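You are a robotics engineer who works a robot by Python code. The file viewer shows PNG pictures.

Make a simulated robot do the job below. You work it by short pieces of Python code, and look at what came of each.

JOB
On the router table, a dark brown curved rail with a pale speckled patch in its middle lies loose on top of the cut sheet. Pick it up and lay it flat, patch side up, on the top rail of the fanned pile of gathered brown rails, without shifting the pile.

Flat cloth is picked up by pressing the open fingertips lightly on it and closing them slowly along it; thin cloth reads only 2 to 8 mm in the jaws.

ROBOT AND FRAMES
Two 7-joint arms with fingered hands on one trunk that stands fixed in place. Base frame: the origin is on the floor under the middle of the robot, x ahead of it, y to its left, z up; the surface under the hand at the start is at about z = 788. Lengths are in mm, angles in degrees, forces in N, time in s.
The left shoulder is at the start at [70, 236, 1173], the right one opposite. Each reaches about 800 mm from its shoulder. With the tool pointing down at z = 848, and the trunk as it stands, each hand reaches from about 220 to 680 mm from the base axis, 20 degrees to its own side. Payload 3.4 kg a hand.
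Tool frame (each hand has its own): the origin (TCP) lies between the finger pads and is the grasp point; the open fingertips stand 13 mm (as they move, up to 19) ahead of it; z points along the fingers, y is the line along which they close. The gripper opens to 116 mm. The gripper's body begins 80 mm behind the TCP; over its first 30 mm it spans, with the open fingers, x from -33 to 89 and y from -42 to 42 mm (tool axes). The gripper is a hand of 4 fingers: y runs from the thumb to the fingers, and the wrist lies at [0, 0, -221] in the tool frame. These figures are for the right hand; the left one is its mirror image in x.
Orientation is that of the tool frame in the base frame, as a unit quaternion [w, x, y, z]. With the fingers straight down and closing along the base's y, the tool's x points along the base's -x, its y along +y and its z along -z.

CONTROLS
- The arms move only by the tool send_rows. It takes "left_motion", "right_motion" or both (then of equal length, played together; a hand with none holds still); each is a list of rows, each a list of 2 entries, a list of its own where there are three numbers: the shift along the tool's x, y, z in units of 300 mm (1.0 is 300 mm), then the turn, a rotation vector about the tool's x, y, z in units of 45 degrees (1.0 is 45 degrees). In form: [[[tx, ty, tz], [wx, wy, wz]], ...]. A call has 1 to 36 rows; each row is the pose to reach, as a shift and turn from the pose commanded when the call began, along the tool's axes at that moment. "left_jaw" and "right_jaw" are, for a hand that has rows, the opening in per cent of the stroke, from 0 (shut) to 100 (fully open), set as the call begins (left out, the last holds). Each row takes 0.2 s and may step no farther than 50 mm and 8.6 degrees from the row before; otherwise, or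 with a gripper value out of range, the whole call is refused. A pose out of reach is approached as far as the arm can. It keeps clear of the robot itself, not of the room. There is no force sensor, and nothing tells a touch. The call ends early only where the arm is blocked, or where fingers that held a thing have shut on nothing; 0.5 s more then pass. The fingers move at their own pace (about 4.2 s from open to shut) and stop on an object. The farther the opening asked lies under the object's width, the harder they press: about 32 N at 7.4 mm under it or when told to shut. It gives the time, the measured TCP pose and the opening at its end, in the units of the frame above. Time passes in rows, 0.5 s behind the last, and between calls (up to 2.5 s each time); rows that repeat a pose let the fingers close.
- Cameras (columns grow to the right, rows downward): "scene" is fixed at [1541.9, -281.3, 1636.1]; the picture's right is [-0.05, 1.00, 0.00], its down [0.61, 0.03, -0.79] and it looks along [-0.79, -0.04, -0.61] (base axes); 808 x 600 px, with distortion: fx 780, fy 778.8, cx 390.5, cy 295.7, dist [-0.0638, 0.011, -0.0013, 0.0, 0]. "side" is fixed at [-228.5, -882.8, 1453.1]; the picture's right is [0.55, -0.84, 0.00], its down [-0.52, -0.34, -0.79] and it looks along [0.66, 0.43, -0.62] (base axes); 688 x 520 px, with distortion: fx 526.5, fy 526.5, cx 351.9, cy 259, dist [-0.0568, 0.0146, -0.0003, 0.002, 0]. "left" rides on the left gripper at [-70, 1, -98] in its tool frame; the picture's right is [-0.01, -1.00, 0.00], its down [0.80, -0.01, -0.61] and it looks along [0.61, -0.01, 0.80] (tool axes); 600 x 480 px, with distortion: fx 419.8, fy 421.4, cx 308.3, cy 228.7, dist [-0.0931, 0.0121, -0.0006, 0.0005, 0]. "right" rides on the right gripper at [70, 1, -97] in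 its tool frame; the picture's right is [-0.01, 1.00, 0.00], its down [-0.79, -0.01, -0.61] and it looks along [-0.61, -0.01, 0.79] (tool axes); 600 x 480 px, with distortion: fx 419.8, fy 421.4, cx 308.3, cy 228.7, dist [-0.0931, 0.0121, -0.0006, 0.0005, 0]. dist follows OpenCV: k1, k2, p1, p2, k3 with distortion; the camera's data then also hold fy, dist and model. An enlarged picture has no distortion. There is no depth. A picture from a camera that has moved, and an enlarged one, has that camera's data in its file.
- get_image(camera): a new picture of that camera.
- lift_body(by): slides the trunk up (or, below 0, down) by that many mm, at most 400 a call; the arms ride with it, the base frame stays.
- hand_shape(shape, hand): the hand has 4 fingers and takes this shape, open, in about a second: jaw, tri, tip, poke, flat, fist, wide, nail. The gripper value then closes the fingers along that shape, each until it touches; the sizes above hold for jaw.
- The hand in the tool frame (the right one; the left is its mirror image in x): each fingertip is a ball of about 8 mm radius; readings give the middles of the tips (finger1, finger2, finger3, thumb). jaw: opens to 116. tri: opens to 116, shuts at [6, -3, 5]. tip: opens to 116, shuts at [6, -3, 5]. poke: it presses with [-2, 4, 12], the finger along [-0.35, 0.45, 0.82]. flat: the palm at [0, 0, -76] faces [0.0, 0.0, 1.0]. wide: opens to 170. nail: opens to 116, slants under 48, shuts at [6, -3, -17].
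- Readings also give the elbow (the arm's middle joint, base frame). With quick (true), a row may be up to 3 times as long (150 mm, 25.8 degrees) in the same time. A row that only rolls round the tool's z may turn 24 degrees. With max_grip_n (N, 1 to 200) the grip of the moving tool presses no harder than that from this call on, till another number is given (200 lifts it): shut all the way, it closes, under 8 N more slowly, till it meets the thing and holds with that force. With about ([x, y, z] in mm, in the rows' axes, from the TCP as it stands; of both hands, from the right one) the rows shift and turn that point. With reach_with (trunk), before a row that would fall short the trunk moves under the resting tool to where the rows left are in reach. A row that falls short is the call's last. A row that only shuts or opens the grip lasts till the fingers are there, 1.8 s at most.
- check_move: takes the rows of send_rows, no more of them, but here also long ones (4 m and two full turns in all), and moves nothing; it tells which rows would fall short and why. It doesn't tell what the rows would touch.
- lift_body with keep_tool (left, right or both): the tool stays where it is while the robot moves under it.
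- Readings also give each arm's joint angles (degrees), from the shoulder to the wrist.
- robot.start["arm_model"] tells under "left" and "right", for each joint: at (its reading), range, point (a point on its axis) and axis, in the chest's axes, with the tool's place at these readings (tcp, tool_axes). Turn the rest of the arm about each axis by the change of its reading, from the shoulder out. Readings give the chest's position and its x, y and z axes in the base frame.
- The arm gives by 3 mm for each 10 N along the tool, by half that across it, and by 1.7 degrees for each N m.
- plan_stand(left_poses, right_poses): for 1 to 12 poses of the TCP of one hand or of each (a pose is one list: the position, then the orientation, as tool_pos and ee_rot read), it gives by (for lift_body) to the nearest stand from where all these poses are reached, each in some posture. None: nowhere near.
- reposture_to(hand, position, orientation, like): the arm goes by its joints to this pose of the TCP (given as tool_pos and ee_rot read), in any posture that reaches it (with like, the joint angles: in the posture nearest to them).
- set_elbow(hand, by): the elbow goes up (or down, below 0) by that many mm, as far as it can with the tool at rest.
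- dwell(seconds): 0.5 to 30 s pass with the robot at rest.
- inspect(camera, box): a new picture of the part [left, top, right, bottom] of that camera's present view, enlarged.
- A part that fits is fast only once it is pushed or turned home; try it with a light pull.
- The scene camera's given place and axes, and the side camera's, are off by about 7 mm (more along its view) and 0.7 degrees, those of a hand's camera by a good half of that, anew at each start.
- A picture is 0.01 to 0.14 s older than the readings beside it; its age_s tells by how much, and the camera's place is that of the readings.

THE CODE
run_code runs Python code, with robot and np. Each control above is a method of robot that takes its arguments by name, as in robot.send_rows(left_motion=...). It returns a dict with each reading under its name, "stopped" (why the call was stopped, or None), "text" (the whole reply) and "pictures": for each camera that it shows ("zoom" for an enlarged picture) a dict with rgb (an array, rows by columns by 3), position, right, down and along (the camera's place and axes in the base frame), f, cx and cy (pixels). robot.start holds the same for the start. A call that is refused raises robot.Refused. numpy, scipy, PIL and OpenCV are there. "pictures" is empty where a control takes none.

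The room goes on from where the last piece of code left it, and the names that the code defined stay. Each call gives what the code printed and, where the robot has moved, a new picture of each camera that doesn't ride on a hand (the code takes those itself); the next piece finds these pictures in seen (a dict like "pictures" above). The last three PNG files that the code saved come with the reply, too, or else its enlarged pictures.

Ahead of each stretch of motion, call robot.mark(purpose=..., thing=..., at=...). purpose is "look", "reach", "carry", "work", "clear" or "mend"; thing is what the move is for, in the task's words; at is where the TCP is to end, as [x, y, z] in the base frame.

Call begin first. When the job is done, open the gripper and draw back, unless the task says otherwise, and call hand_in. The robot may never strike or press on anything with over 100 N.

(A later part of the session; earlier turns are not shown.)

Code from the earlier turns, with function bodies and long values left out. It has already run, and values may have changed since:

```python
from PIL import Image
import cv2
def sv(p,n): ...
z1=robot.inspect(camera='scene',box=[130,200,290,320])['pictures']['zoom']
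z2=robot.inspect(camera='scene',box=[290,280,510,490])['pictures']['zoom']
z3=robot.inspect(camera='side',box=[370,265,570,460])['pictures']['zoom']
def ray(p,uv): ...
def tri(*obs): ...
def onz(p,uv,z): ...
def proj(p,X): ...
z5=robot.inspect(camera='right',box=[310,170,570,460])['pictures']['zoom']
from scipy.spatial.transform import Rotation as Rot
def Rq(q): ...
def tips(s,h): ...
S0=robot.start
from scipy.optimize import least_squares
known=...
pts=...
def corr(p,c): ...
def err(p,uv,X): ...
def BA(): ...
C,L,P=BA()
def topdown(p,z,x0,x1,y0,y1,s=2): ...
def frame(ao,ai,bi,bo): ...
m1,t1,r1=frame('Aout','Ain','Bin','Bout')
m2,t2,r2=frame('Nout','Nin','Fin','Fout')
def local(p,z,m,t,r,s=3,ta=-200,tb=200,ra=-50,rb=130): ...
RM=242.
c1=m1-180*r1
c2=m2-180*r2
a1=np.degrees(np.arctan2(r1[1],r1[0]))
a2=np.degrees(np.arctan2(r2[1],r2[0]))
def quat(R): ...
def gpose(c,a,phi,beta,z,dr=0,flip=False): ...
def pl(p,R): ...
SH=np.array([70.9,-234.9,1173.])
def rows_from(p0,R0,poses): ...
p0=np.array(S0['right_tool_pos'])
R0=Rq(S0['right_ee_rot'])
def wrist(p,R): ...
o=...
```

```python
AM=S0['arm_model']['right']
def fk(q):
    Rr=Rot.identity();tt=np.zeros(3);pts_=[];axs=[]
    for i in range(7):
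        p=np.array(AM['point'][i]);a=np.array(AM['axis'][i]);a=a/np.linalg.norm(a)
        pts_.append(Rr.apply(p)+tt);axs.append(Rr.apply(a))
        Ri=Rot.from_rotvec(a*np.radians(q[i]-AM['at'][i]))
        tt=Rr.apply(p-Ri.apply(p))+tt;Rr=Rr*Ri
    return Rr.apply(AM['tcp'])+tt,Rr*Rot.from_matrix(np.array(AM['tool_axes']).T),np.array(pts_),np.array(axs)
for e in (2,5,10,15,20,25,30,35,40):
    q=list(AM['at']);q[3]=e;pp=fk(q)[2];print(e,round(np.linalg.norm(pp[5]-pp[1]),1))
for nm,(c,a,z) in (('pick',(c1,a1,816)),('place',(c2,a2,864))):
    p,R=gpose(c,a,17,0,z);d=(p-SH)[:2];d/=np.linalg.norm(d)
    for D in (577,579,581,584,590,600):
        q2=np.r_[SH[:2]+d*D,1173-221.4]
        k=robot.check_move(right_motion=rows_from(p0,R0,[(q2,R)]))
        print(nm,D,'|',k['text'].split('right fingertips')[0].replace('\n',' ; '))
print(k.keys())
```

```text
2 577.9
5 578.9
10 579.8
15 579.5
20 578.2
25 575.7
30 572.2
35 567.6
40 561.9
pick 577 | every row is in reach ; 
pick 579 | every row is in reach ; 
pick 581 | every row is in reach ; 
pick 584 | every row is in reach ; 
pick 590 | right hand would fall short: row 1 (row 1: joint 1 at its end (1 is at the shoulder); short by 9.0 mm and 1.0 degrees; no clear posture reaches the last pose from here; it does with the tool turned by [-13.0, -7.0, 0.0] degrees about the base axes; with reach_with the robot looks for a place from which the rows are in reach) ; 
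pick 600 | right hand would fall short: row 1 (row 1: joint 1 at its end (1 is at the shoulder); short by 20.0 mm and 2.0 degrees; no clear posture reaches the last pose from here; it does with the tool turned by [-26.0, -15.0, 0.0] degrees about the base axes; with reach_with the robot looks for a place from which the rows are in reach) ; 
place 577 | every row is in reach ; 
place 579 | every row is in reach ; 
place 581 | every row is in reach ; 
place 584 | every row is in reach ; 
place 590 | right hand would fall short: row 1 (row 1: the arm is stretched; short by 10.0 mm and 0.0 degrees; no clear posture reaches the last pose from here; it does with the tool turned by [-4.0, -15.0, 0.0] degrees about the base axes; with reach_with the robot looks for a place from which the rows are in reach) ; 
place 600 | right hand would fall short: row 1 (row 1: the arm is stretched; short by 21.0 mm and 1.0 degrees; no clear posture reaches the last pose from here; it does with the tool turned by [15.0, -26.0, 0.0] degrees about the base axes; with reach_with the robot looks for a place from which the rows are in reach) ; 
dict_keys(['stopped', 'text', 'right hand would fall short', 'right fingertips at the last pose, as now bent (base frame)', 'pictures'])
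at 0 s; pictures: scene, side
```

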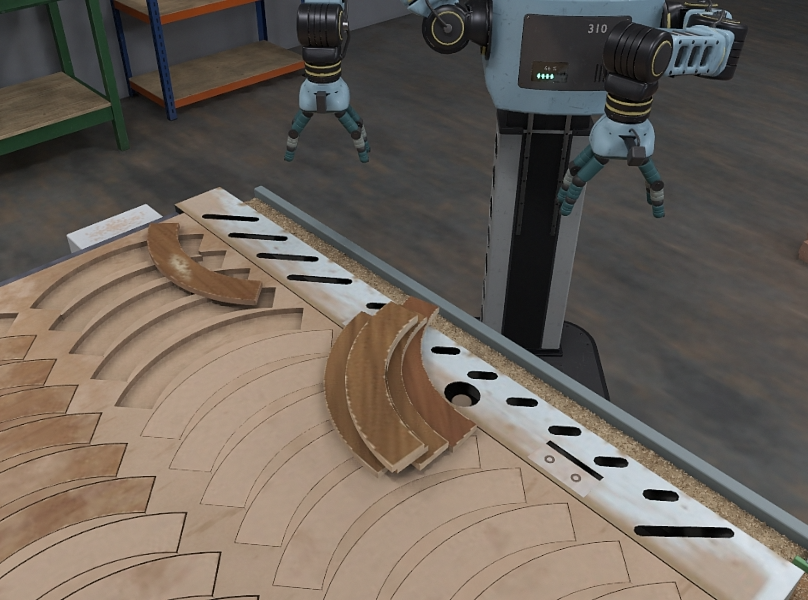

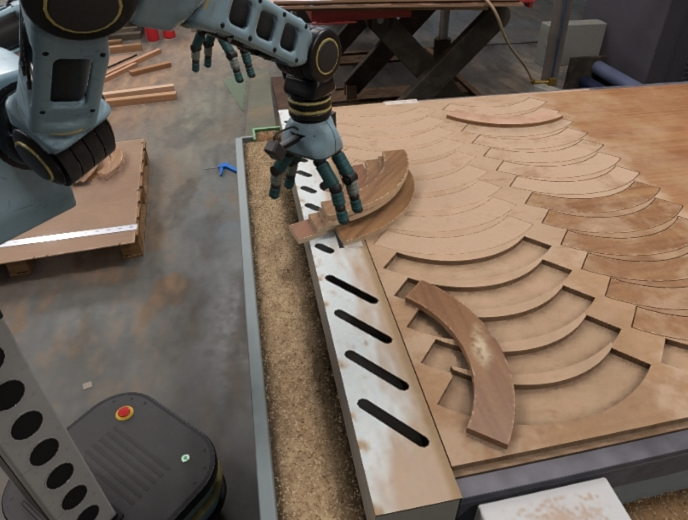

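```python
def tpose(c,a,phi,beta,ztip,dr=0,tipz=11.):
    p,R=gpose(c,a,phi,beta,ztip,dr);return p-R.apply([0,0,tipz]),R
PHI,BETA=20.5,4.
G1=tpose(c1,a1,PHI,BETA,806.3);G2=tpose(c2,a2,PHI,BETA,854)
print(G1[0],G2[0],wrist(*G1)-SH,np.linalg.norm((wrist(*G1)-SH)[:2]),np.linalg.norm((wrist(*G2)-SH)[:2]))
ims=[]
for z in (z1,z3):
    im=local(z,L['sheet'],m1,t1,r1,s=4,ta=-180,tb=20,ra=-50,rb=130)
    for x in (-19,19):
        for y in (-48,-38,38,48):
            X=(G1[0]+G1[1].apply([x,y,11]))[:2]-m1
            cv2.circle(im,(int((X@t1+180)*4),int((X@r1+50)*4)),32,(255,255,0),1)
    ims.append(im)
Image.fromarray(np.hstack(ims)).save('a.png')
up=lambda G,h:(G[0]+[0,0,h],G[1])
for dz in (110,135,160,180):
    path=[up(G1,40+dz),up(G1,dz),up(G1,70+dz),up(G2,30+dz),up(G2,dz)]
    k=robot.check_move(right_motion=rows_from(p0,R0,path));print(dz,k['text'].split('right fingertips')[0])
CH=np.array(S0['chest position']);CR=Rot.from_matrix(np.array(S0['chest axes']).T)
lo,hi=np.array(AM['range']).T
def ik(G,q0,dz=0,w=0.002):
    p=CR.inv().apply(G[0]+[0,0,dz]-CH);R=CR.inv()*G[1]
    def f(q):
        a,b,_,_=fk(q);return np.r_[a-p,np.degrees((b*R.inv()).as_rotvec())*5,w*(q-q0)]
    s=least_squares(f,np.clip(q0,lo+.1,hi-.1),bounds=(lo,hi));return s.x,np.linalg.norm(s.fun[:6]),fk(s.x)[2][3]
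np.set_printoptions(precision=1,suppress=True)
for q0 in (np.array(AM['at']),np.array([110,60,60,30,0,80,0.]),np.array([90,70,-60,30,-100,90,0.]),np.array([90,70,80,30,90,90,0.])):
    for G in (G1,G2): print(*ik(G,q0,135))
```

```text
[ 305.86 -777.27  817.27] [ 606.89 -344.5   864.97] [ 228.14 -528.52 -134.87] 575.653726344569 548.9600444391568
110 every row is in reach

135 every row is in reach

160 every row is in reach

180 right hand would fall short: row 3, 4, 5 (row 3: the arm is stretched; short by 21.0 mm and 0.0 degrees; another posture of the arm reaches the last pose; with reach_with the robot looks for a place from which the rows are in reach)

[-54.7 110.4  -4.4  25.2 -29.2  75.6   2.9] 0.002255356938555276 [ 159.9 -491.2   31.9]
[-66.  147.   48.6  54.1 -61.   81.9 119.4] 9.225705571154855 [ 294.9 -365.1   82.1]
[108.8  56.8 123.8  25.1  40.9  76.9 -10.7] 0.0002112602843908776 [ 195.4 -475.9   28.2]
[106.3 -12.5 116.9  47.7  58.7  83.6  78.2] 0.00012599085852906376 [ 332.3 -199.5   65.3]
[  76.9   79.4  -66.8   25.1 -101.    88.3    8.9] 9.321299201466768e-05 [ 143.9 -498.3   -4.9]
[  85.1   33.3  -66.4   47.7 -111.   104.4  118.5] 0.0002080665851160579 [ 310.3 -362.5   -7.7]
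[ 88.4  53.5  87.1  25.1  95.3  87.  -14.8] 9.616825529677574e-05 [ 206.9 -471.1   -1.2]
[ 90.7 -14.8  79.8  47.7  92.6  97.1  74.7] 0.000128900808987783 [ 338.8 -191.6    9.6]
at 0 s; pictures: scene, side, a.png
```

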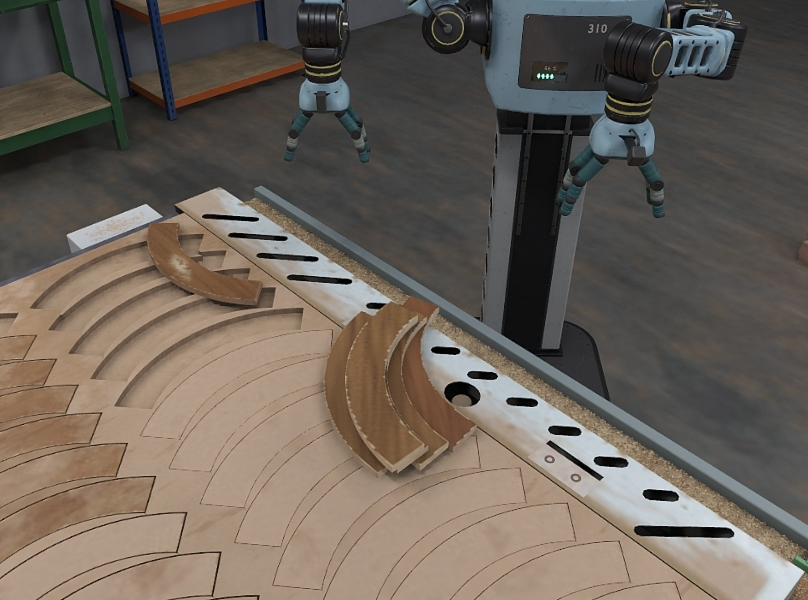

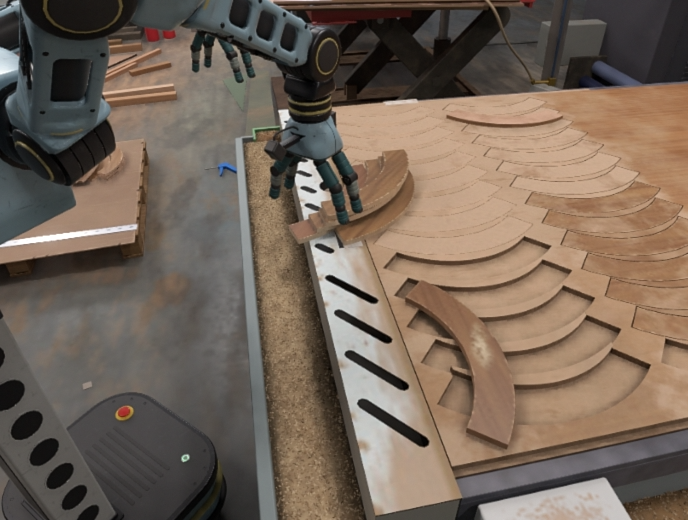

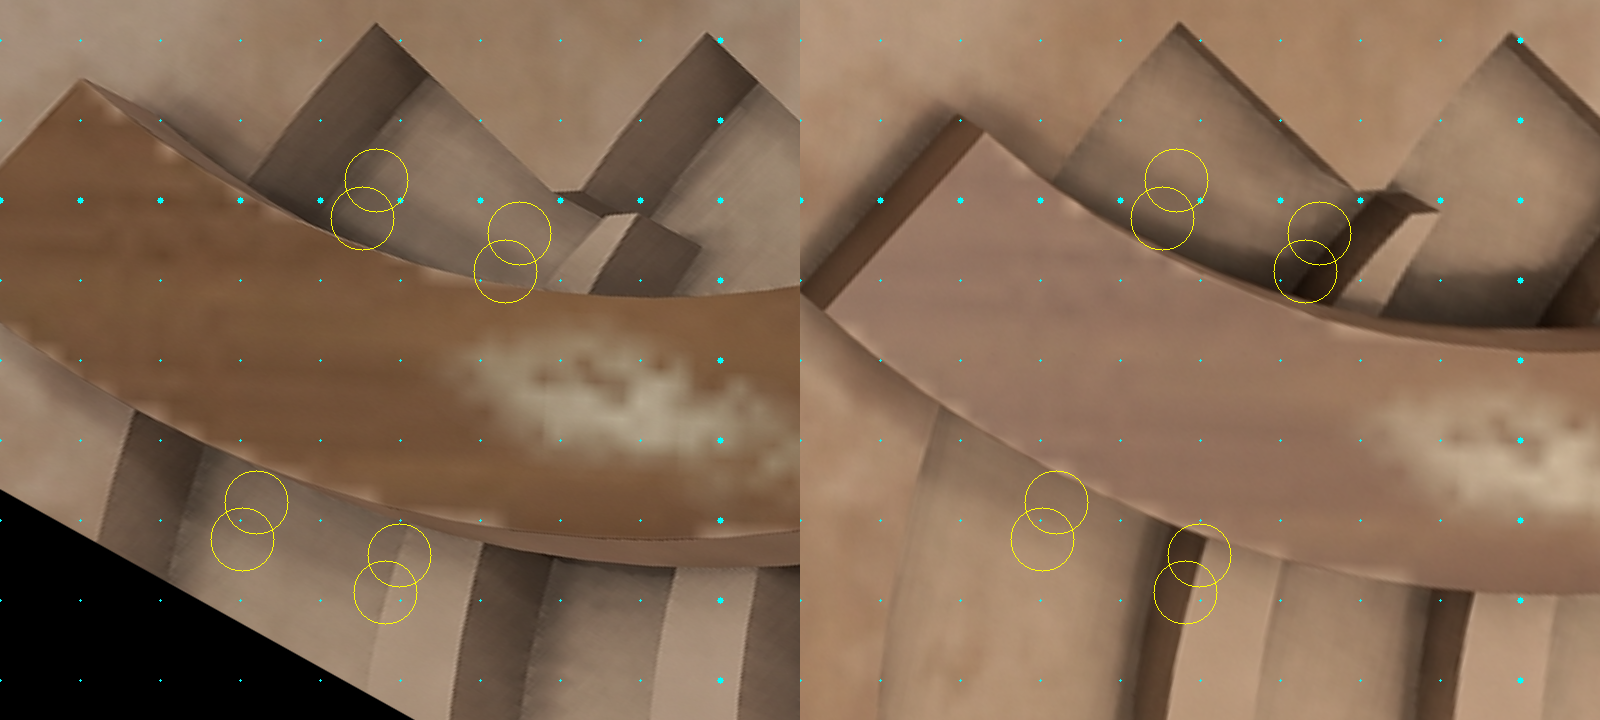

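```python
PHI,BETA=21.5,4.2
G1=tpose(c1,a1,PHI,BETA,805.8);G2=tpose(c2,a2,PHI,BETA,853.5)
rad1=np.array([np.cos(np.radians(a1-PHI)),np.sin(np.radians(a1-PHI)),0])
DZ=118
H=(G1[0]-10*rad1+[0,0,62+DZ],G1[1])
print(H[0],np.linalg.norm(wrist(*H)-SH),np.linalg.norm(wrist(*G1)-SH+[0,0,DZ]))
qs=np.array(AM['at'])
for q0 in ([85,79,-67,25,-100,88,9],[105,79,-90,25,-80,88,9],[115,79,-110,25,-70,88,9]):
    qh,e,el=ik(H,np.array(q0,float));print(qh,e,el)
    for s in np.linspace(0,1,7):
        a,b,pp,_=fk(qs+(qh-qs)*s);print('   ',CR.apply(a)+CH,round(np.degrees(np.arccos(-b.apply([0,0,1])[2])),1),CR.apply(pp[3])+CH)
    qg=ik(G1,qh,DZ)[0];print(' pick',qg,' place',ik(G2,qg,DZ)[:2])
```

```text
[ 297.8 -770.   996.8] 566.7831169351705 575.2836828338092
[  84.2   85.2  -68.6   35.7 -104.1   94.6   14.1] 6.807056195108583e-05 [ 117.3 -504.6    6.7]
    [ 313.5 -442.9 1029.8] 0.2 [  41.8 -407.  1385.3]
    [ 338.1 -536.8 1067.8] 10.4 [  12.9 -442.7 1343.4]
    [ 334.2 -625.1 1081.1] 16.1 [   2.5 -471.4 1295.2]
    [ 318.8 -695.7 1068.1] 17.4 [  11.4 -492.5 1248.3]
    [ 305.2 -742.4 1039.2] 15.0 [  37.4 -505.3 1209.6]
    [ 298.8 -765.6 1010.5] 10.1 [  76.1 -509.6 1185.1]
    [ 297.8 -770.   996.8] 4.3 [ 121.1 -505.2 1178.3]
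 pick [ 73.9  80.2 -70.2  25.8 -95.4  85.1  10. ]  place (array([  85.5,   35.6,  -72.8,   50.8, -105.8,  101.1,  121.8]), np.float64(0.0001916997778705447))
[104.8  85.5 -94.1  35.7 -99.1  93.1  14.4] 9.045221564584719e-05 [ 116.  -504.6   12.1]
    [ 313.5 -442.9 1029.8] 0.2 [  41.8 -407.  1385.3]
    [ 326.3 -543.7 1062.6] 10.6 [   2.1 -443.7 1338. ]
    [ 312.7 -630.8 1059.9] 15.6 [ -12.5 -472.8 1282.6]
    [ 297.6 -693.1 1029.9] 15.9 [  -1.6 -493.8 1230.5]
    [ 292.9 -731.2  995.3] 12.9 [  30.2 -506.1 1192.5]
    [ 296.6 -753.8  979.2] 8.1 [  74.2 -509.9 1176. ]
    [ 297.8 -770.   996.8] 4.3 [ 119.9 -505.3 1183.7]
 pick [ 89.3  80.5 -96.3  25.7 -84.5  82.8  10. ]  place (array([ 96.8,  36.4, -97.8,  50.8, -86.9,  92.8, 122.7]), np.float64(0.00020169172028974434))
[ 119.5   85.2 -112.3   35.7  -95.5   92.    14.6] 0.00015776674909571915 [ 115.4 -504.5   16.1]
    [ 313.5 -442.9 1029.8] 0.2 [  41.8 -407.  1385.3]
    [ 318.2 -547.5 1057.9] 11.0 [  -5.2 -444.6 1333.6]
    [ 299.8 -631.3 1042.4] 15.9 [ -21.8 -474.  1272. ]
    [ 287.8 -685.3 1000.2] 16.0 [  -8.  -494.8 1216.1]
    [ 291. -717.  963.] 13.0 [  28.8 -506.6 1179.2]
    [ 300.2 -741.8  957.2] 7.7 [  76.  -509.8 1169.4]
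    [ 297.8 -770.   996.8] 4.3 [ 119.2 -505.2 1187.7]
 pick [  99.6   80.1 -113.8   25.7  -77.    81.2    9.7]  place (array([ 104.3,   34.6, -114.9,   50.8,  -73.9,   87.1,  121.8]), np.float64(0.0002019471557555717))
at 0 s; pictures: none, as the robot has not moved
```

```python
def show(s):
    print('stopped',s['stopped'])
    for k in ('time_s','right_tool_pos','right_ee_rot','right_width','right_fingertips','right_joint angles','right_elbow','chest position','left_tool_pos'): print(k,s.get(k))
qh=ik(H,np.array([92,85,-78,36,-102,94,14.]))[0]
robot.mark(purpose='reach',thing='loose dark brown curved rail',at=[float(v) for v in G1[0]])
try:
    s=robot.reposture_to(hand='right',position=[float(v) for v in H[0]],orientation=quat(H[1]),like=[float(v) for v in qh]);show(s)
    h1=robot.get_image(camera='right')['pictures']['right'];h1['cam']='right';sv(h1,'h1.png');S1=s
except robot.Refused as e: print('refused',e)
```

```text
stopped None
time_s 3.3
right_tool_pos [296.9, -771.4, 996.9]
right_ee_rot [0.008, -0.216, 0.976, -0.036]
right_width 115.8
right_fingertips [[19.2, 66.5, 4.8], [-18.9, 67.0, 5.4], [-18.9, -65.9, 5.6], [19.0, -65.9, 5.1]]
right_joint angles [89.2, 87.3, -75.4, 39.4, -101.9, 94.4, 16.2]
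right_elbow [112.1, -506.7, 1181.1]
chest position [4.0, -4.0, 1173.9]
left_tool_pos [570.2, -7.1, 1082.5]
at 3 s; pictures: scene, side, h1.png
```

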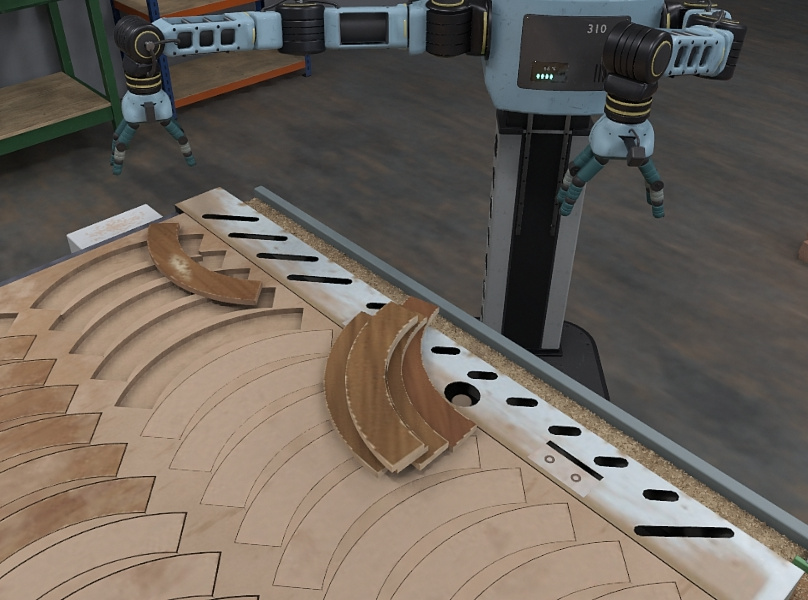

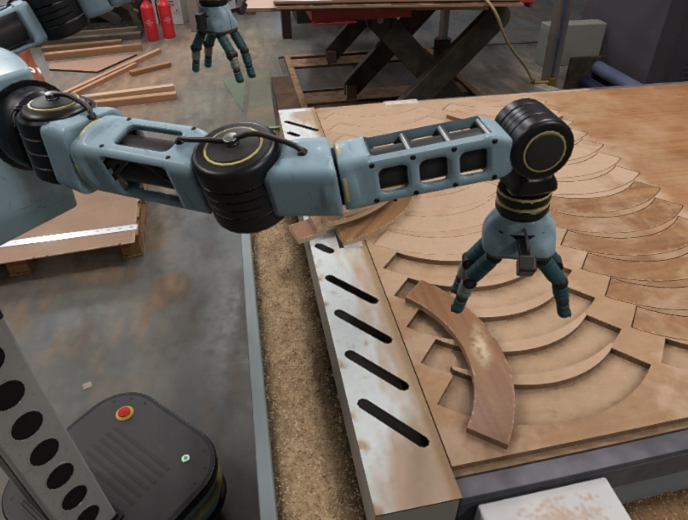

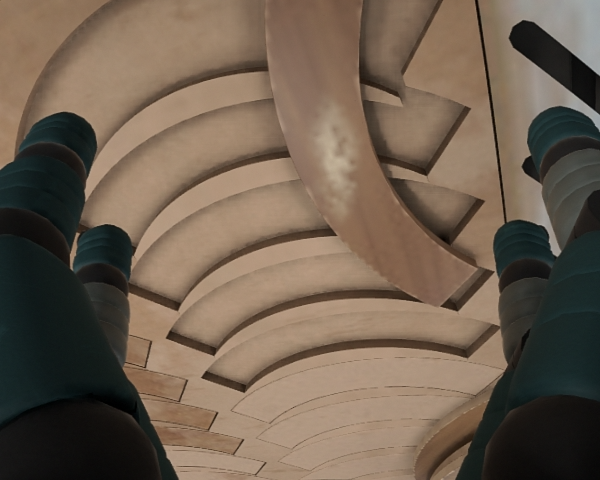

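```python
def zoom(cam,box):
    z=robot.inspect(camera=cam,box=box)['pictures']['zoom'];z['cam']=cam;return z
def outline(c,a,z,ri=212,ro=272,ha=41.85):
    th=np.radians(a+np.linspace(-ha,ha,25));u=np.c_[np.cos(th),np.sin(th)]
    xy=np.vstack([c+ri*u,(c+ro*u)[::-1]]);return np.c_[xy,np.full(len(xy),z)]
def overlay(z,s=None,outs=(),marks=()):
    im=z['rgb'].copy();zc=corr(z,C[z['cam']])
    I=lambda uv:(int(round(uv[0]*16)),int(round(uv[1]*16)))
    if s is not None:
        T=tips(s,'right')
        for X,uv in zip(T,proj(zc,T)):
            r=8*z['f']/((X-zc['position'])@zc['along']);cv2.circle(im,I(uv),int(r*16),(255,255,0),1,cv2.LINE_AA,4);print(z['cam'],X,uv)
    for O in outs:
        O=O[((O-zc['position'])@zc['along'])>0.6*np.linalg.norm(O-zc['position'],axis=1)]
        if len(O):
            for uv in proj(zc,O): cv2.circle(im,I(uv),20,(0,255,255),-1,cv2.LINE_AA,4)
    for n in marks:
        uv=proj(zc,P[n])[0];print(n,uv);cv2.circle(im,I(uv),60,(0,255,0),1,cv2.LINE_AA,4)
    return im
y1=zoom('right',[270,80,570,320]);y2=zoom('side',[440,235,585,335]);y3=zoom('scene',[95,100,215,190])
Image.fromarray(overlay(y1,None,[outline(c1,a1,L['rail'])],['Bin','Bout','p2','p3','p4','p4b'])).save('a.png')
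Image.fromarray(overlay(y2,S1)).save('b.png');Image.fromarray(overlay(y3,S1)).save('c.png')
```

```text
Bin [402.2 375.9]
Bout [322.5 451.1]
p2 [388.5  66.5]
p3 [414.5 246. ]
p4 [434.1 382.4]
p4b [361.8 459.8]
side [ 251.7 -719.7  987.2] [ 85.7 371.5]
side [ 286.  -703.2  986.6] [ 82.5 282.2]
side [ 341.9 -823.4  996.2] [569.4 302. ]
side [ 307.6 -839.3  996.7] [593.  394.7]
scene [ 251.7 -719.7  987.2] [616.9 359.2]
scene [ 286.  -703.2  986.6] [644.5 418.3]
scene [ 341.9 -823.4  996.2] [146.4 474.2]
scene [ 307.6 -839.3  996.7] [129.7 412.5]
at 3 s; pictures: a.png, b.png, c.png
```

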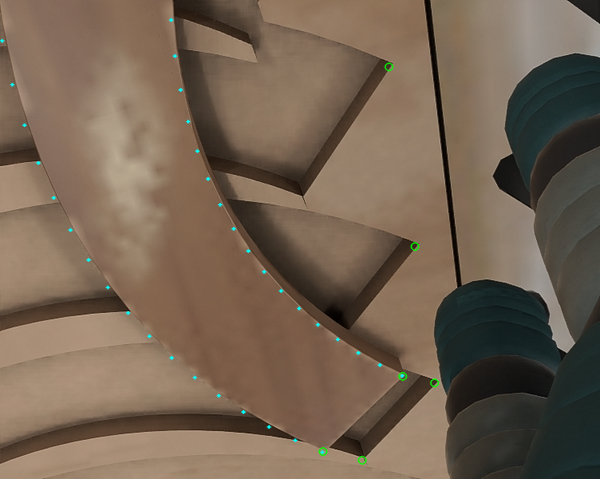

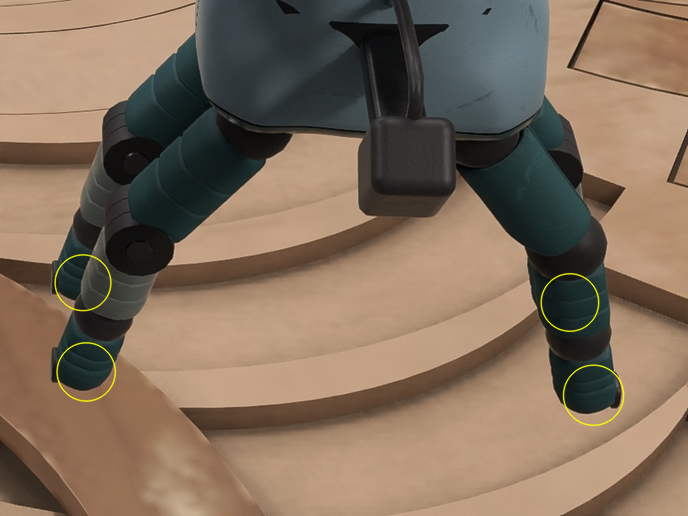

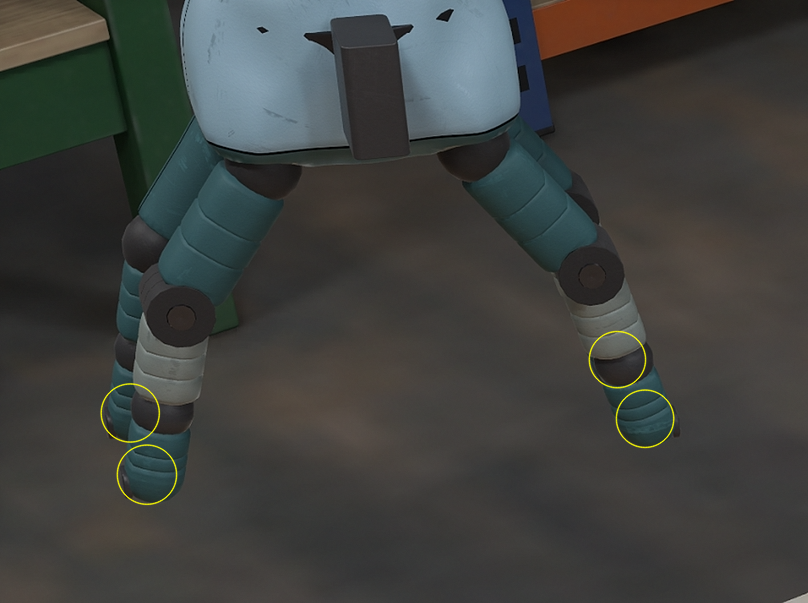

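```python
T1=tips(S1,'right')
known+=[(y2,(84,363),T1[0]),(y2,(587,384),T1[3]),(y3,(646,419),T1[1]),(y3,(152,473),T1[2])]
for n,uv in (('Bin',(401,375)),('Bout',(324,449)),('p2',(393,62)),('p3',(418,244)),('p4b',(363,456))): pts[n][1].append((y1,uv))
C,L,P=BA();print(C,L)
s=robot.lift_body(by=-DZ);show(s);S2=s
h2=robot.get_image(camera='right')['pictures']['right'];h2['cam']='right'
m1,t1,r1=frame('Aout','Ain','Bin','Bout');c1=m1-180*r1;a1=np.degrees(np.arctan2(r1[1],r1[0]))
y4=zoom('side',[420,290,580,410]);y5=zoom('scene',[110,150,250,255])
Image.fromarray(cv2.resize(overlay(h2,None,[outline(c1,a1,L['rail'])],['Bin','Bout','p1','p2','p3','p4b']),None,fx=2,fy=2,interpolation=cv2.INTER_CUBIC)).save('a.png')
Image.fromarray(overlay(y4,S2)).save('b.png');Image.fromarray(overlay(y5,S2)).save('c.png')
```

```text
rms 0.48247929103448073 max 2.3212196218236816 sd levels [0.6 0.6 0.7 0.7] sd xy [0.9 0.8 0.9 0.7]
{'scene': array([ -0.7,  -0. , -18.6,   0.4,   0.2,   0.3]), 'side': array([-7.4,  2.2, -6.4,  0.1, -0.3,  0.1]), 'right': array([-1. ,  1.1,  2.8, -0.2,  0.1,  0.3])} {'rail': np.float64(811.0944906892832), 'sheet': np.float64(799.880528675277), 'pile': np.float64(847.281010239233), 'bot': np.float64(811.7752249185912)}
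stopped None
time_s 5.6
right_tool_pos [297.7, -770.1, 879.0]
right_ee_rot [0.009, -0.216, 0.976, -0.036]
right_width 115.8
right_fingertips [[19.2, 66.5, 4.8], [-18.9, 67.0, 5.4], [-18.9, -65.9, 5.6], [19.0, -65.9, 5.1]]
right_joint angles [86.2, 87.5, -72.4, 39.8, -101.9, 94.4, 16.3]
right_elbow [111.3, -508.7, 1061.8]
chest position [3.2, -2.3, 1056.2]
left_tool_pos [568.8, -5.8, 964.9]
ang 46.52795103901274 chords 363.2979249833569 284.7680932131368 w 59.23524707449004 58.90287798566876 m [ 328.8 -685.3]
-181.72351450942634 22.10966154713089
-142.30948196946454 -22.10966154713086
142.4585970951574 -22.019894676834856
181.57439938373352 22.019894676834888
Bin [517.4 384. ]
Bout [461.7 421.2]
p1 [511.1  27.3]
p2 [528.  197.9]
p3 [533.7 308.1]
p4b [484.9 419.6]
side [ 252.5 -718.4  869.2] [116.6 329.2]
side [ 286.8 -701.9  868.7] [115.5 246.8]
side [ 342.7 -822.1  878.3] [510.1 268.4]
side [ 308.4 -838.   878.8] [525.8 353.8]
scene [ 252.5 -718.4  869.2] [502.1 334.9]
scene [ 286.8 -701.9  868.7] [526.1 389.1]
scene [ 342.7 -822.1  878.3] [118.5 445.1]
scene [ 308.4 -838.   878.8] [103.  388.5]
at 6 s; pictures: scene, side, a.png, b.png, c.png
```

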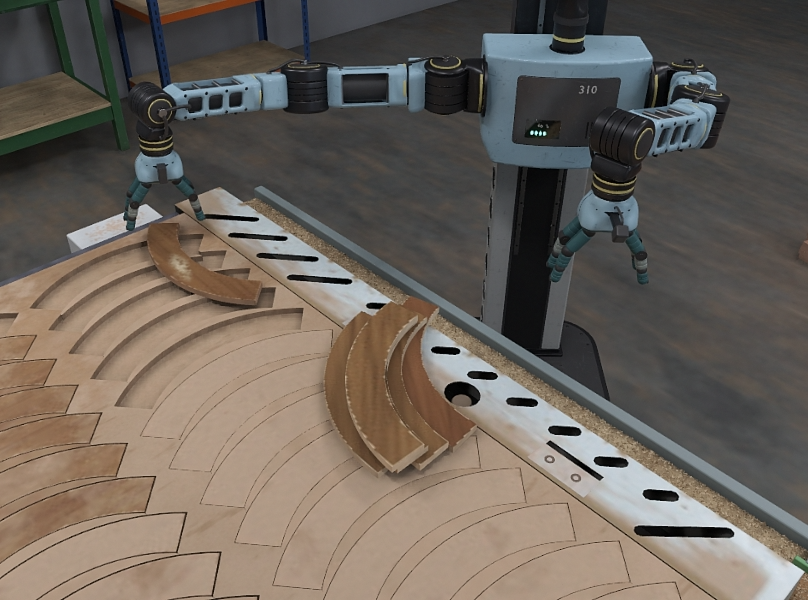

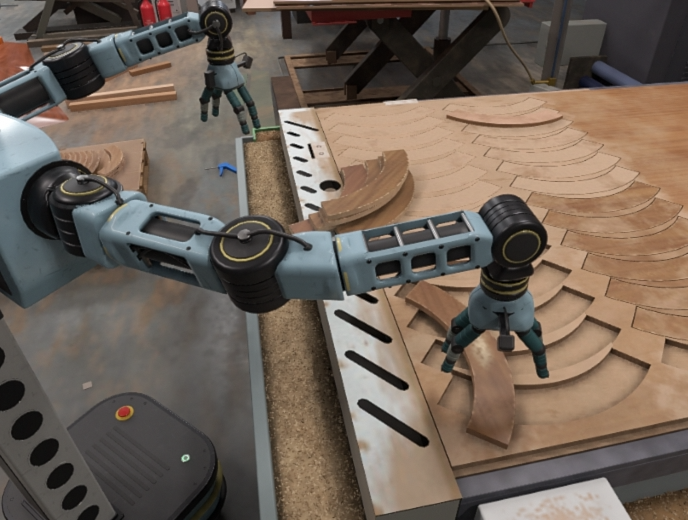

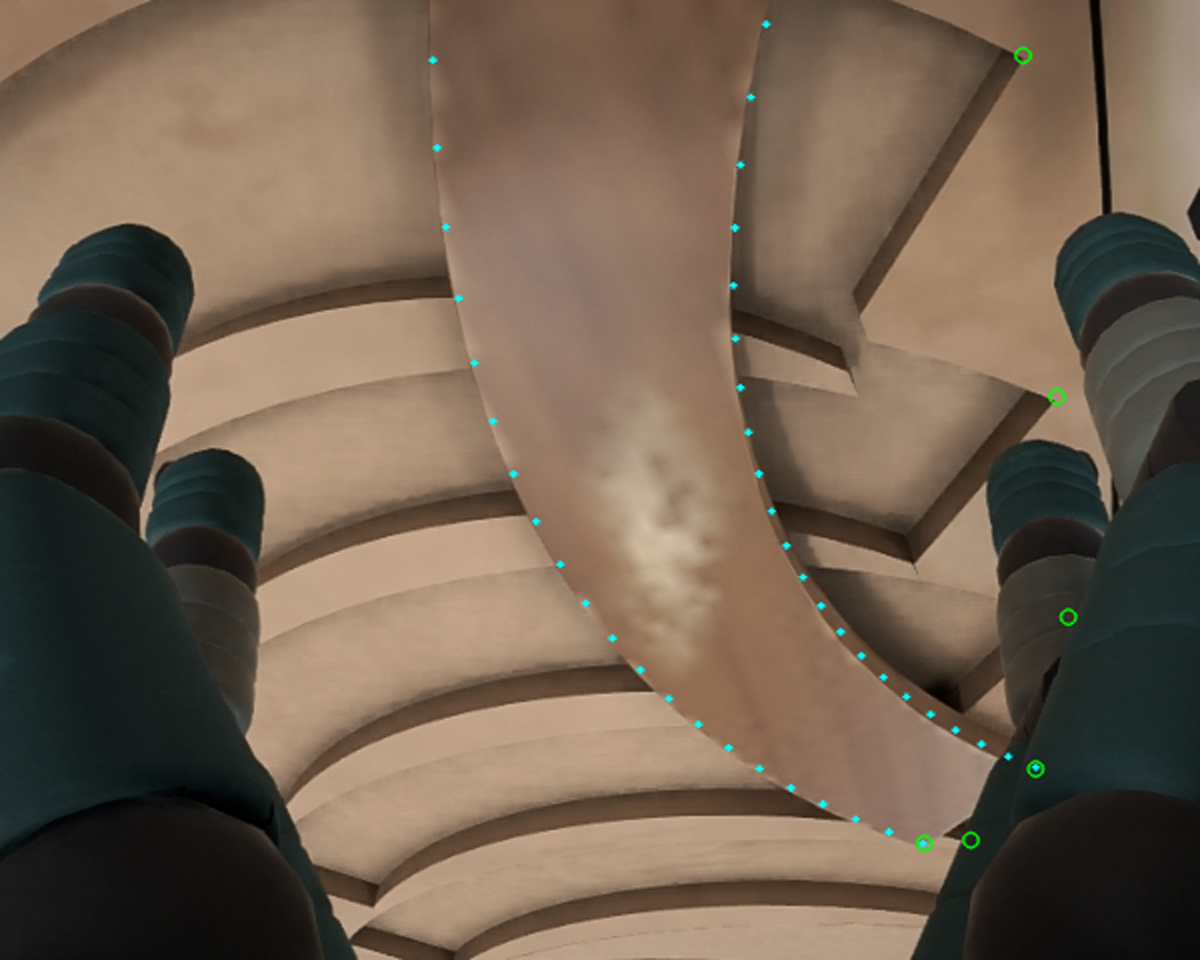

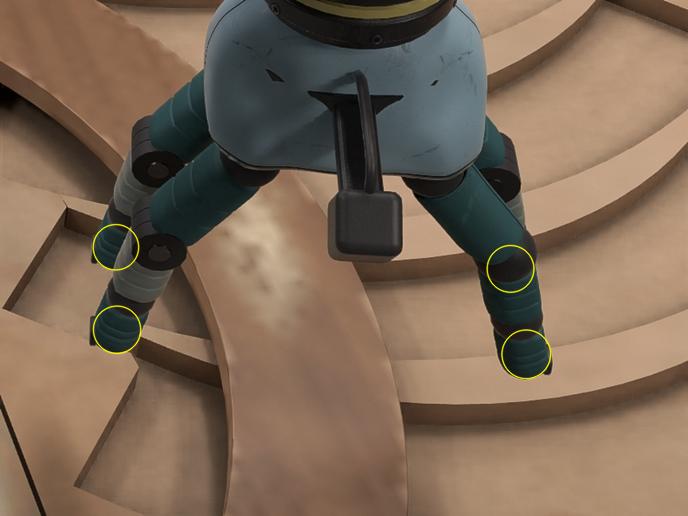

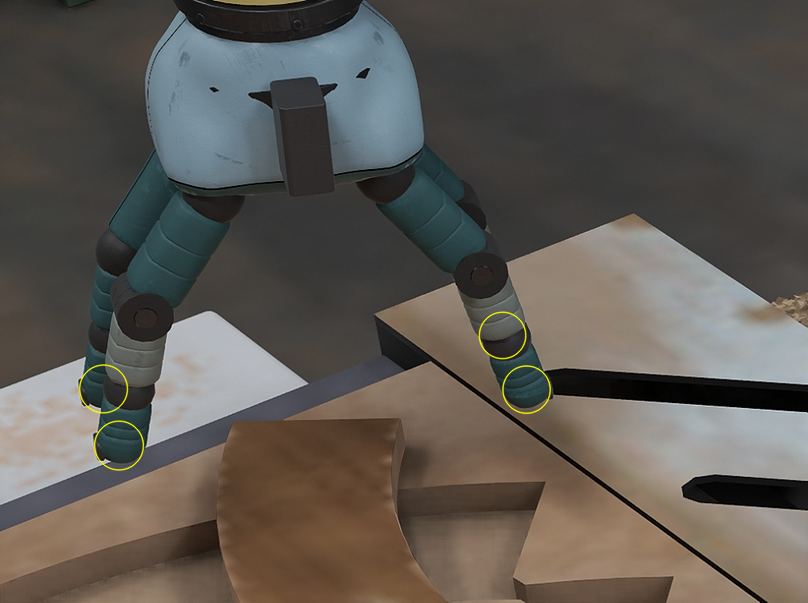

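```python
from scipy.spatial.transform import Slerp
m2,t2,r2=frame('Nout','Nin','Fin','Fout');c2=m2-180*r2;a2=np.degrees(np.arctan2(r2[1],r2[0]))
G1=tpose(c1,a1,PHI,BETA,805.3,dr=0.3);G2=tpose(c2,a2,PHI,BETA,853.)
cur=lambda s:(np.array(s['right_tool_pos']),Rq(s['right_ee_rot']))
pc,Rc=cur(S2)
E=up(G1,11)
sm=lambda u:u*u*(3-2*u)
N=8;path=[]
for i in range(1,N+1):
    u=sm(i/N);v=sm(min(1,i/(N-2)))
    path.append((np.r_[pc[:2]+(E[0][:2]-pc[:2])*v,pc[2]+(E[0][2]-pc[2])*u],Slerp([0,1],Rot.concatenate([Rc,E[1]]))(v)))
k=robot.check_move(right_motion=rows_from(pc,Rc,path+[G1,up(G1,40),up(G2,40),G2]));print(k['text']);print(G1[0],quat(G1[1]))
if k['text'].startswith('every'):
    s=robot.send_rows(right_motion=rows_from(pc,Rc,path),right_jaw=67);show(s);S3=s
    h3=robot.get_image(camera='right')['pictures']['right'];h3['cam']='right'
    Image.fromarray(cv2.resize(overlay(h3,S3,[outline(c1,a1,L['rail'])],['p1','p2']),None,fx=2,fy=2,interpolation=cv2.INTER_CUBIC)).save('a.png')
    y6=zoom('side',[425,340,555,435]);y7=zoom('scene',[120,190,240,280])
    Image.fromarray(overlay(y6,S3)).save('b.png');Image.fromarray(overlay(y7,S3)).save('c.png')
```

```text
ang 2.6370020414246693 chords 361.0469930863076 283.54024489646207 w 58.32759395227177 57.70437533235047 m [ 689.4 -295.4]
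-180.56747017449536 21.756871701568777
-141.72596722588392 -21.75687170156881
141.81407424461295 -21.417226512283477
180.47936315576615 21.417226512283445
every row is in reach
right fingertips at the last pose, as now bent (base frame): [[604.0, -274.0, 853.0], [640.0, -287.0, 853.0], [598.0, -411.0, 863.0], [562.0, -399.0, 863.0]]
[ 300.3 -780.3  816.3] [0.007939876151805334, -0.21653222235568748, 0.9755875333838252, -0.03577317087518161]
stopped None
time_s 7.5
right_tool_pos [301.3, -780.4, 827.9]
right_ee_rot [0.009, -0.216, 0.976, -0.036]
right_width 77.3
right_fingertips [[19.5, 46.9, 4.8], [-18.2, 47.0, 5.3], [-19.4, -47.8, 4.7], [19.2, -46.9, 5.6]]
right_joint angles [77.9, 83.1, -75.0, 30.5, -94.1, 86.0, 12.2]
right_elbow [132.4, -504.7, 1051.9]
chest position [3.5, -2.4, 1056.2]
left_tool_pos [569.1, -5.8, 964.4]
right [ 264.  -746.5  819.6] [492.2 138.3]
right [ 298.2 -730.6  819.2] [462.4 248.3]
right [ 339.2 -815.7  826.8] [161.5 256.6]
right [ 303.8 -831.3  825.8] [133.7 143. ]
p1 [610.8  76.5]
p2 [601.4 276.5]
side [ 264.  -746.5  819.6] [206.6 280.6]
side [ 298.2 -730.6  819.2] [203.4 178.4]
side [ 339.2 -815.7  826.8] [537.4 194.3]
side [ 303.8 -831.3  825.8] [549.7 304.6]
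scene [ 264.  -746.5  819.6] [440.  285.1]
scene [ 298.2 -730.6  819.2] [464.6 349.8]
scene [ 339.2 -815.7  826.8] [130.9 398.9]
scene [ 303.8 -831.3  825.8] [115.6 333.9]
at 8 s; pictures: scene, side, a.png, b.png, c.png
```

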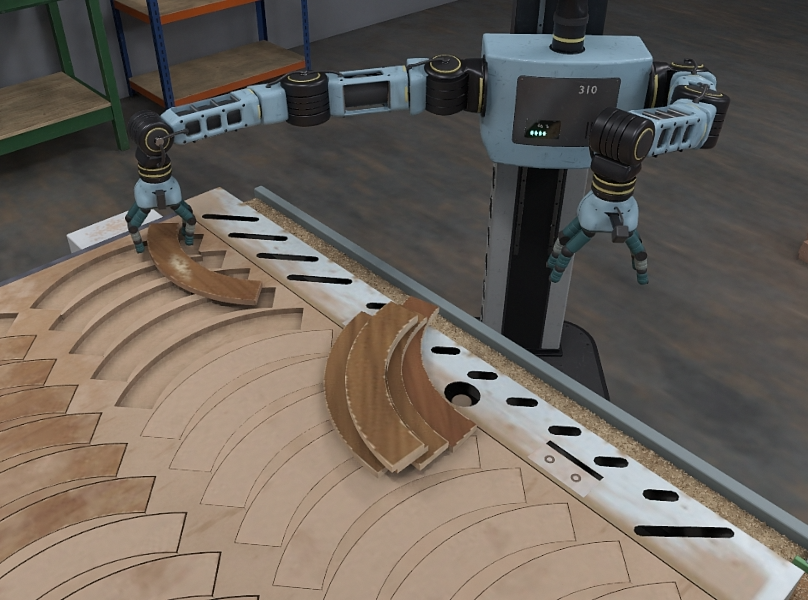

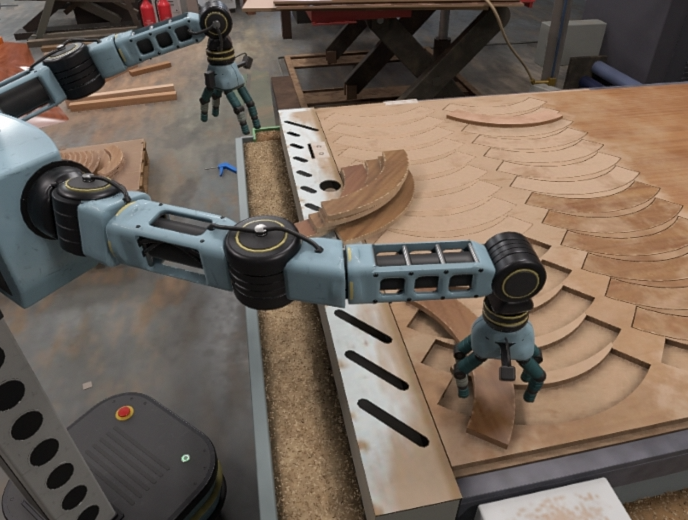

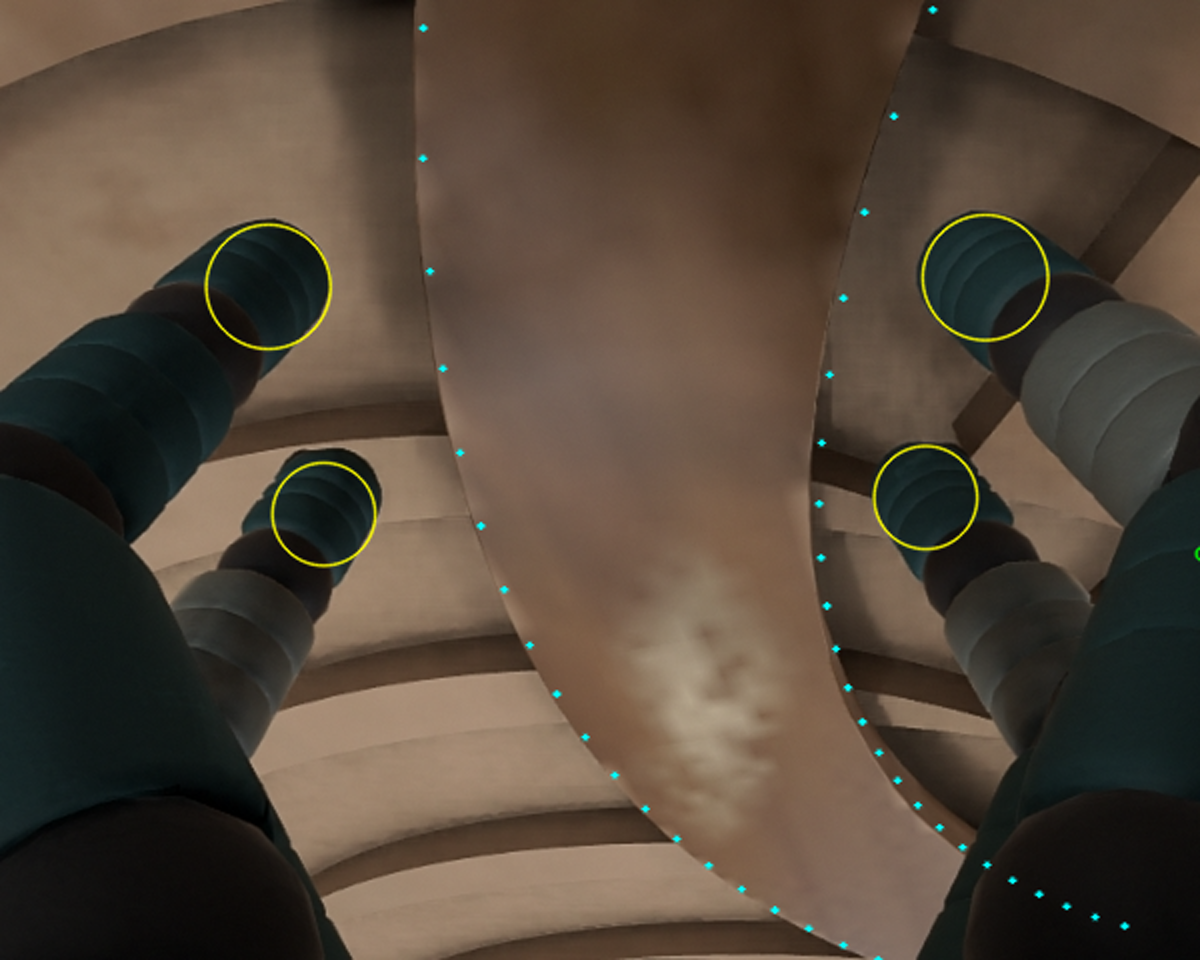

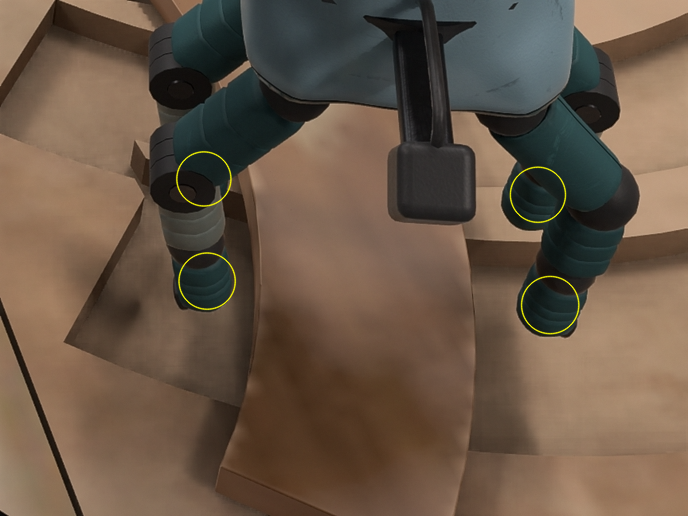

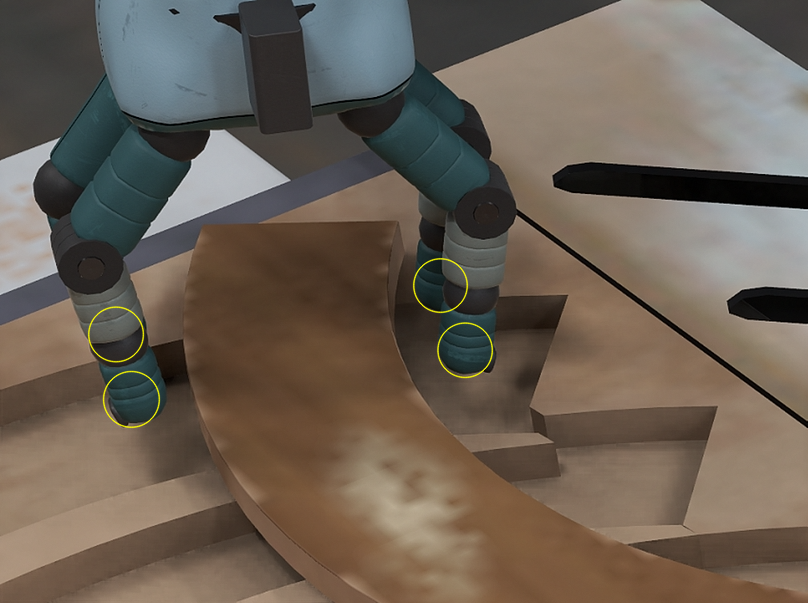

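```python
G1=tpose(c1,a1,PHI,BETA,805.6,dr=1.1,tipz=5.)
path=[(E[0]+(G1[0]-E[0])*u,G1[1]) for u in (0.25,0.6,0.87,1)]
rows=rows_from(*E,path)
k=robot.check_move(right_motion=rows);print(k['text'],G1[0])
if k['text'].startswith('every'):
    s=robot.send_rows(right_motion=rows);show(s);S4=s;print(tips(s,'right'))
    h4=robot.get_image(camera='right')['pictures']['right'];h4['cam']='right'
    if s['stopped'] is None and np.linalg.norm(cur(s)[0]-G1[0])<2.2:
        s=robot.send_rows(right_motion=[[[0,0,0],[0,0,0]]],right_jaw=0);show(s);S5=s;print(tips(s,'right'))
    h5=robot.get_image(camera='right')['pictures']['right'];h5['cam']='right'
    Image.fromarray(cv2.resize(overlay(h5,s,[outline(c1,a1,L['rail'])]),None,fx=2,fy=2,interpolation=cv2.INTER_CUBIC)).save('a.png')
    y6=zoom('side',[425,355,555,450]);y7=zoom('scene',[120,200,280,320])
    sv(y6,'b.png');sv(y7,'c.png')
```

```text
every row is in reach
right fingertips at the last pose, as now bent (base frame): [[264.0, -747.0, 802.0], [298.0, -731.0, 802.0], [338.0, -816.0, 809.0], [304.0, -832.0, 809.0]] [ 300.8 -781.4  810.6]
stopped None
time_s 8.8
right_tool_pos [300.8, -781.7, 810.7]
right_ee_rot [0.008, -0.216, 0.976, -0.036]
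right_width 77.3
right_fingertips [[19.5, 46.9, 4.8], [-18.2, 47.0, 5.3], [-19.4, -47.8, 4.7], [19.2, -46.9, 5.6]]
right_joint angles [74.7, 82.2, -75.6, 28.9, -91.1, 83.6, 11.5]
right_elbow [134.1, -501.5, 1046.2]
chest position [3.5, -2.5, 1056.2]
left_tool_pos [569.1, -5.9, 964.4]
[[ 263.5 -747.8  802.5]
 [ 297.7 -731.9  802. ]
 [ 338.6 -817.   809.5]
 [ 303.3 -832.6  808.6]]
stopped None
time_s 10.3
right_tool_pos [300.4, -781.5, 810.6]
right_ee_rot [0.008, -0.216, 0.976, -0.035]
right_width 52.8
right_fingertips [[19.5, 34.7, 3.2], [-18.6, 36.5, 4.8], [-19.2, -33.2, 4.1], [19.2, -33.9, 4.8]]
right_joint angles [74.8, 82.1, -75.6, 28.7, -91.0, 83.7, 11.4]
right_elbow [136.4, -501.1, 1048.6]
chest position [3.4, -2.6, 1056.2]
left_tool_pos [568.9, -6.0, 964.4]
[[ 268.2 -758.6  804.9]
 [ 302.  -741.   803.2]
 [ 331.9 -803.7  808.9]
 [ 297.4 -820.6  808.2]]
right [ 268.2 -758.6  804.9] [444.1 140.4]
right [ 302.  -741.   803.2] [426.2 249. ]
right [ 331.9 -803.7  808.9] [205.7 254.5]
right [ 297.4 -820.6  808.2] [180.9 141.7]
at 10 s; pictures: scene, side, a.png, b.png, c.png
```

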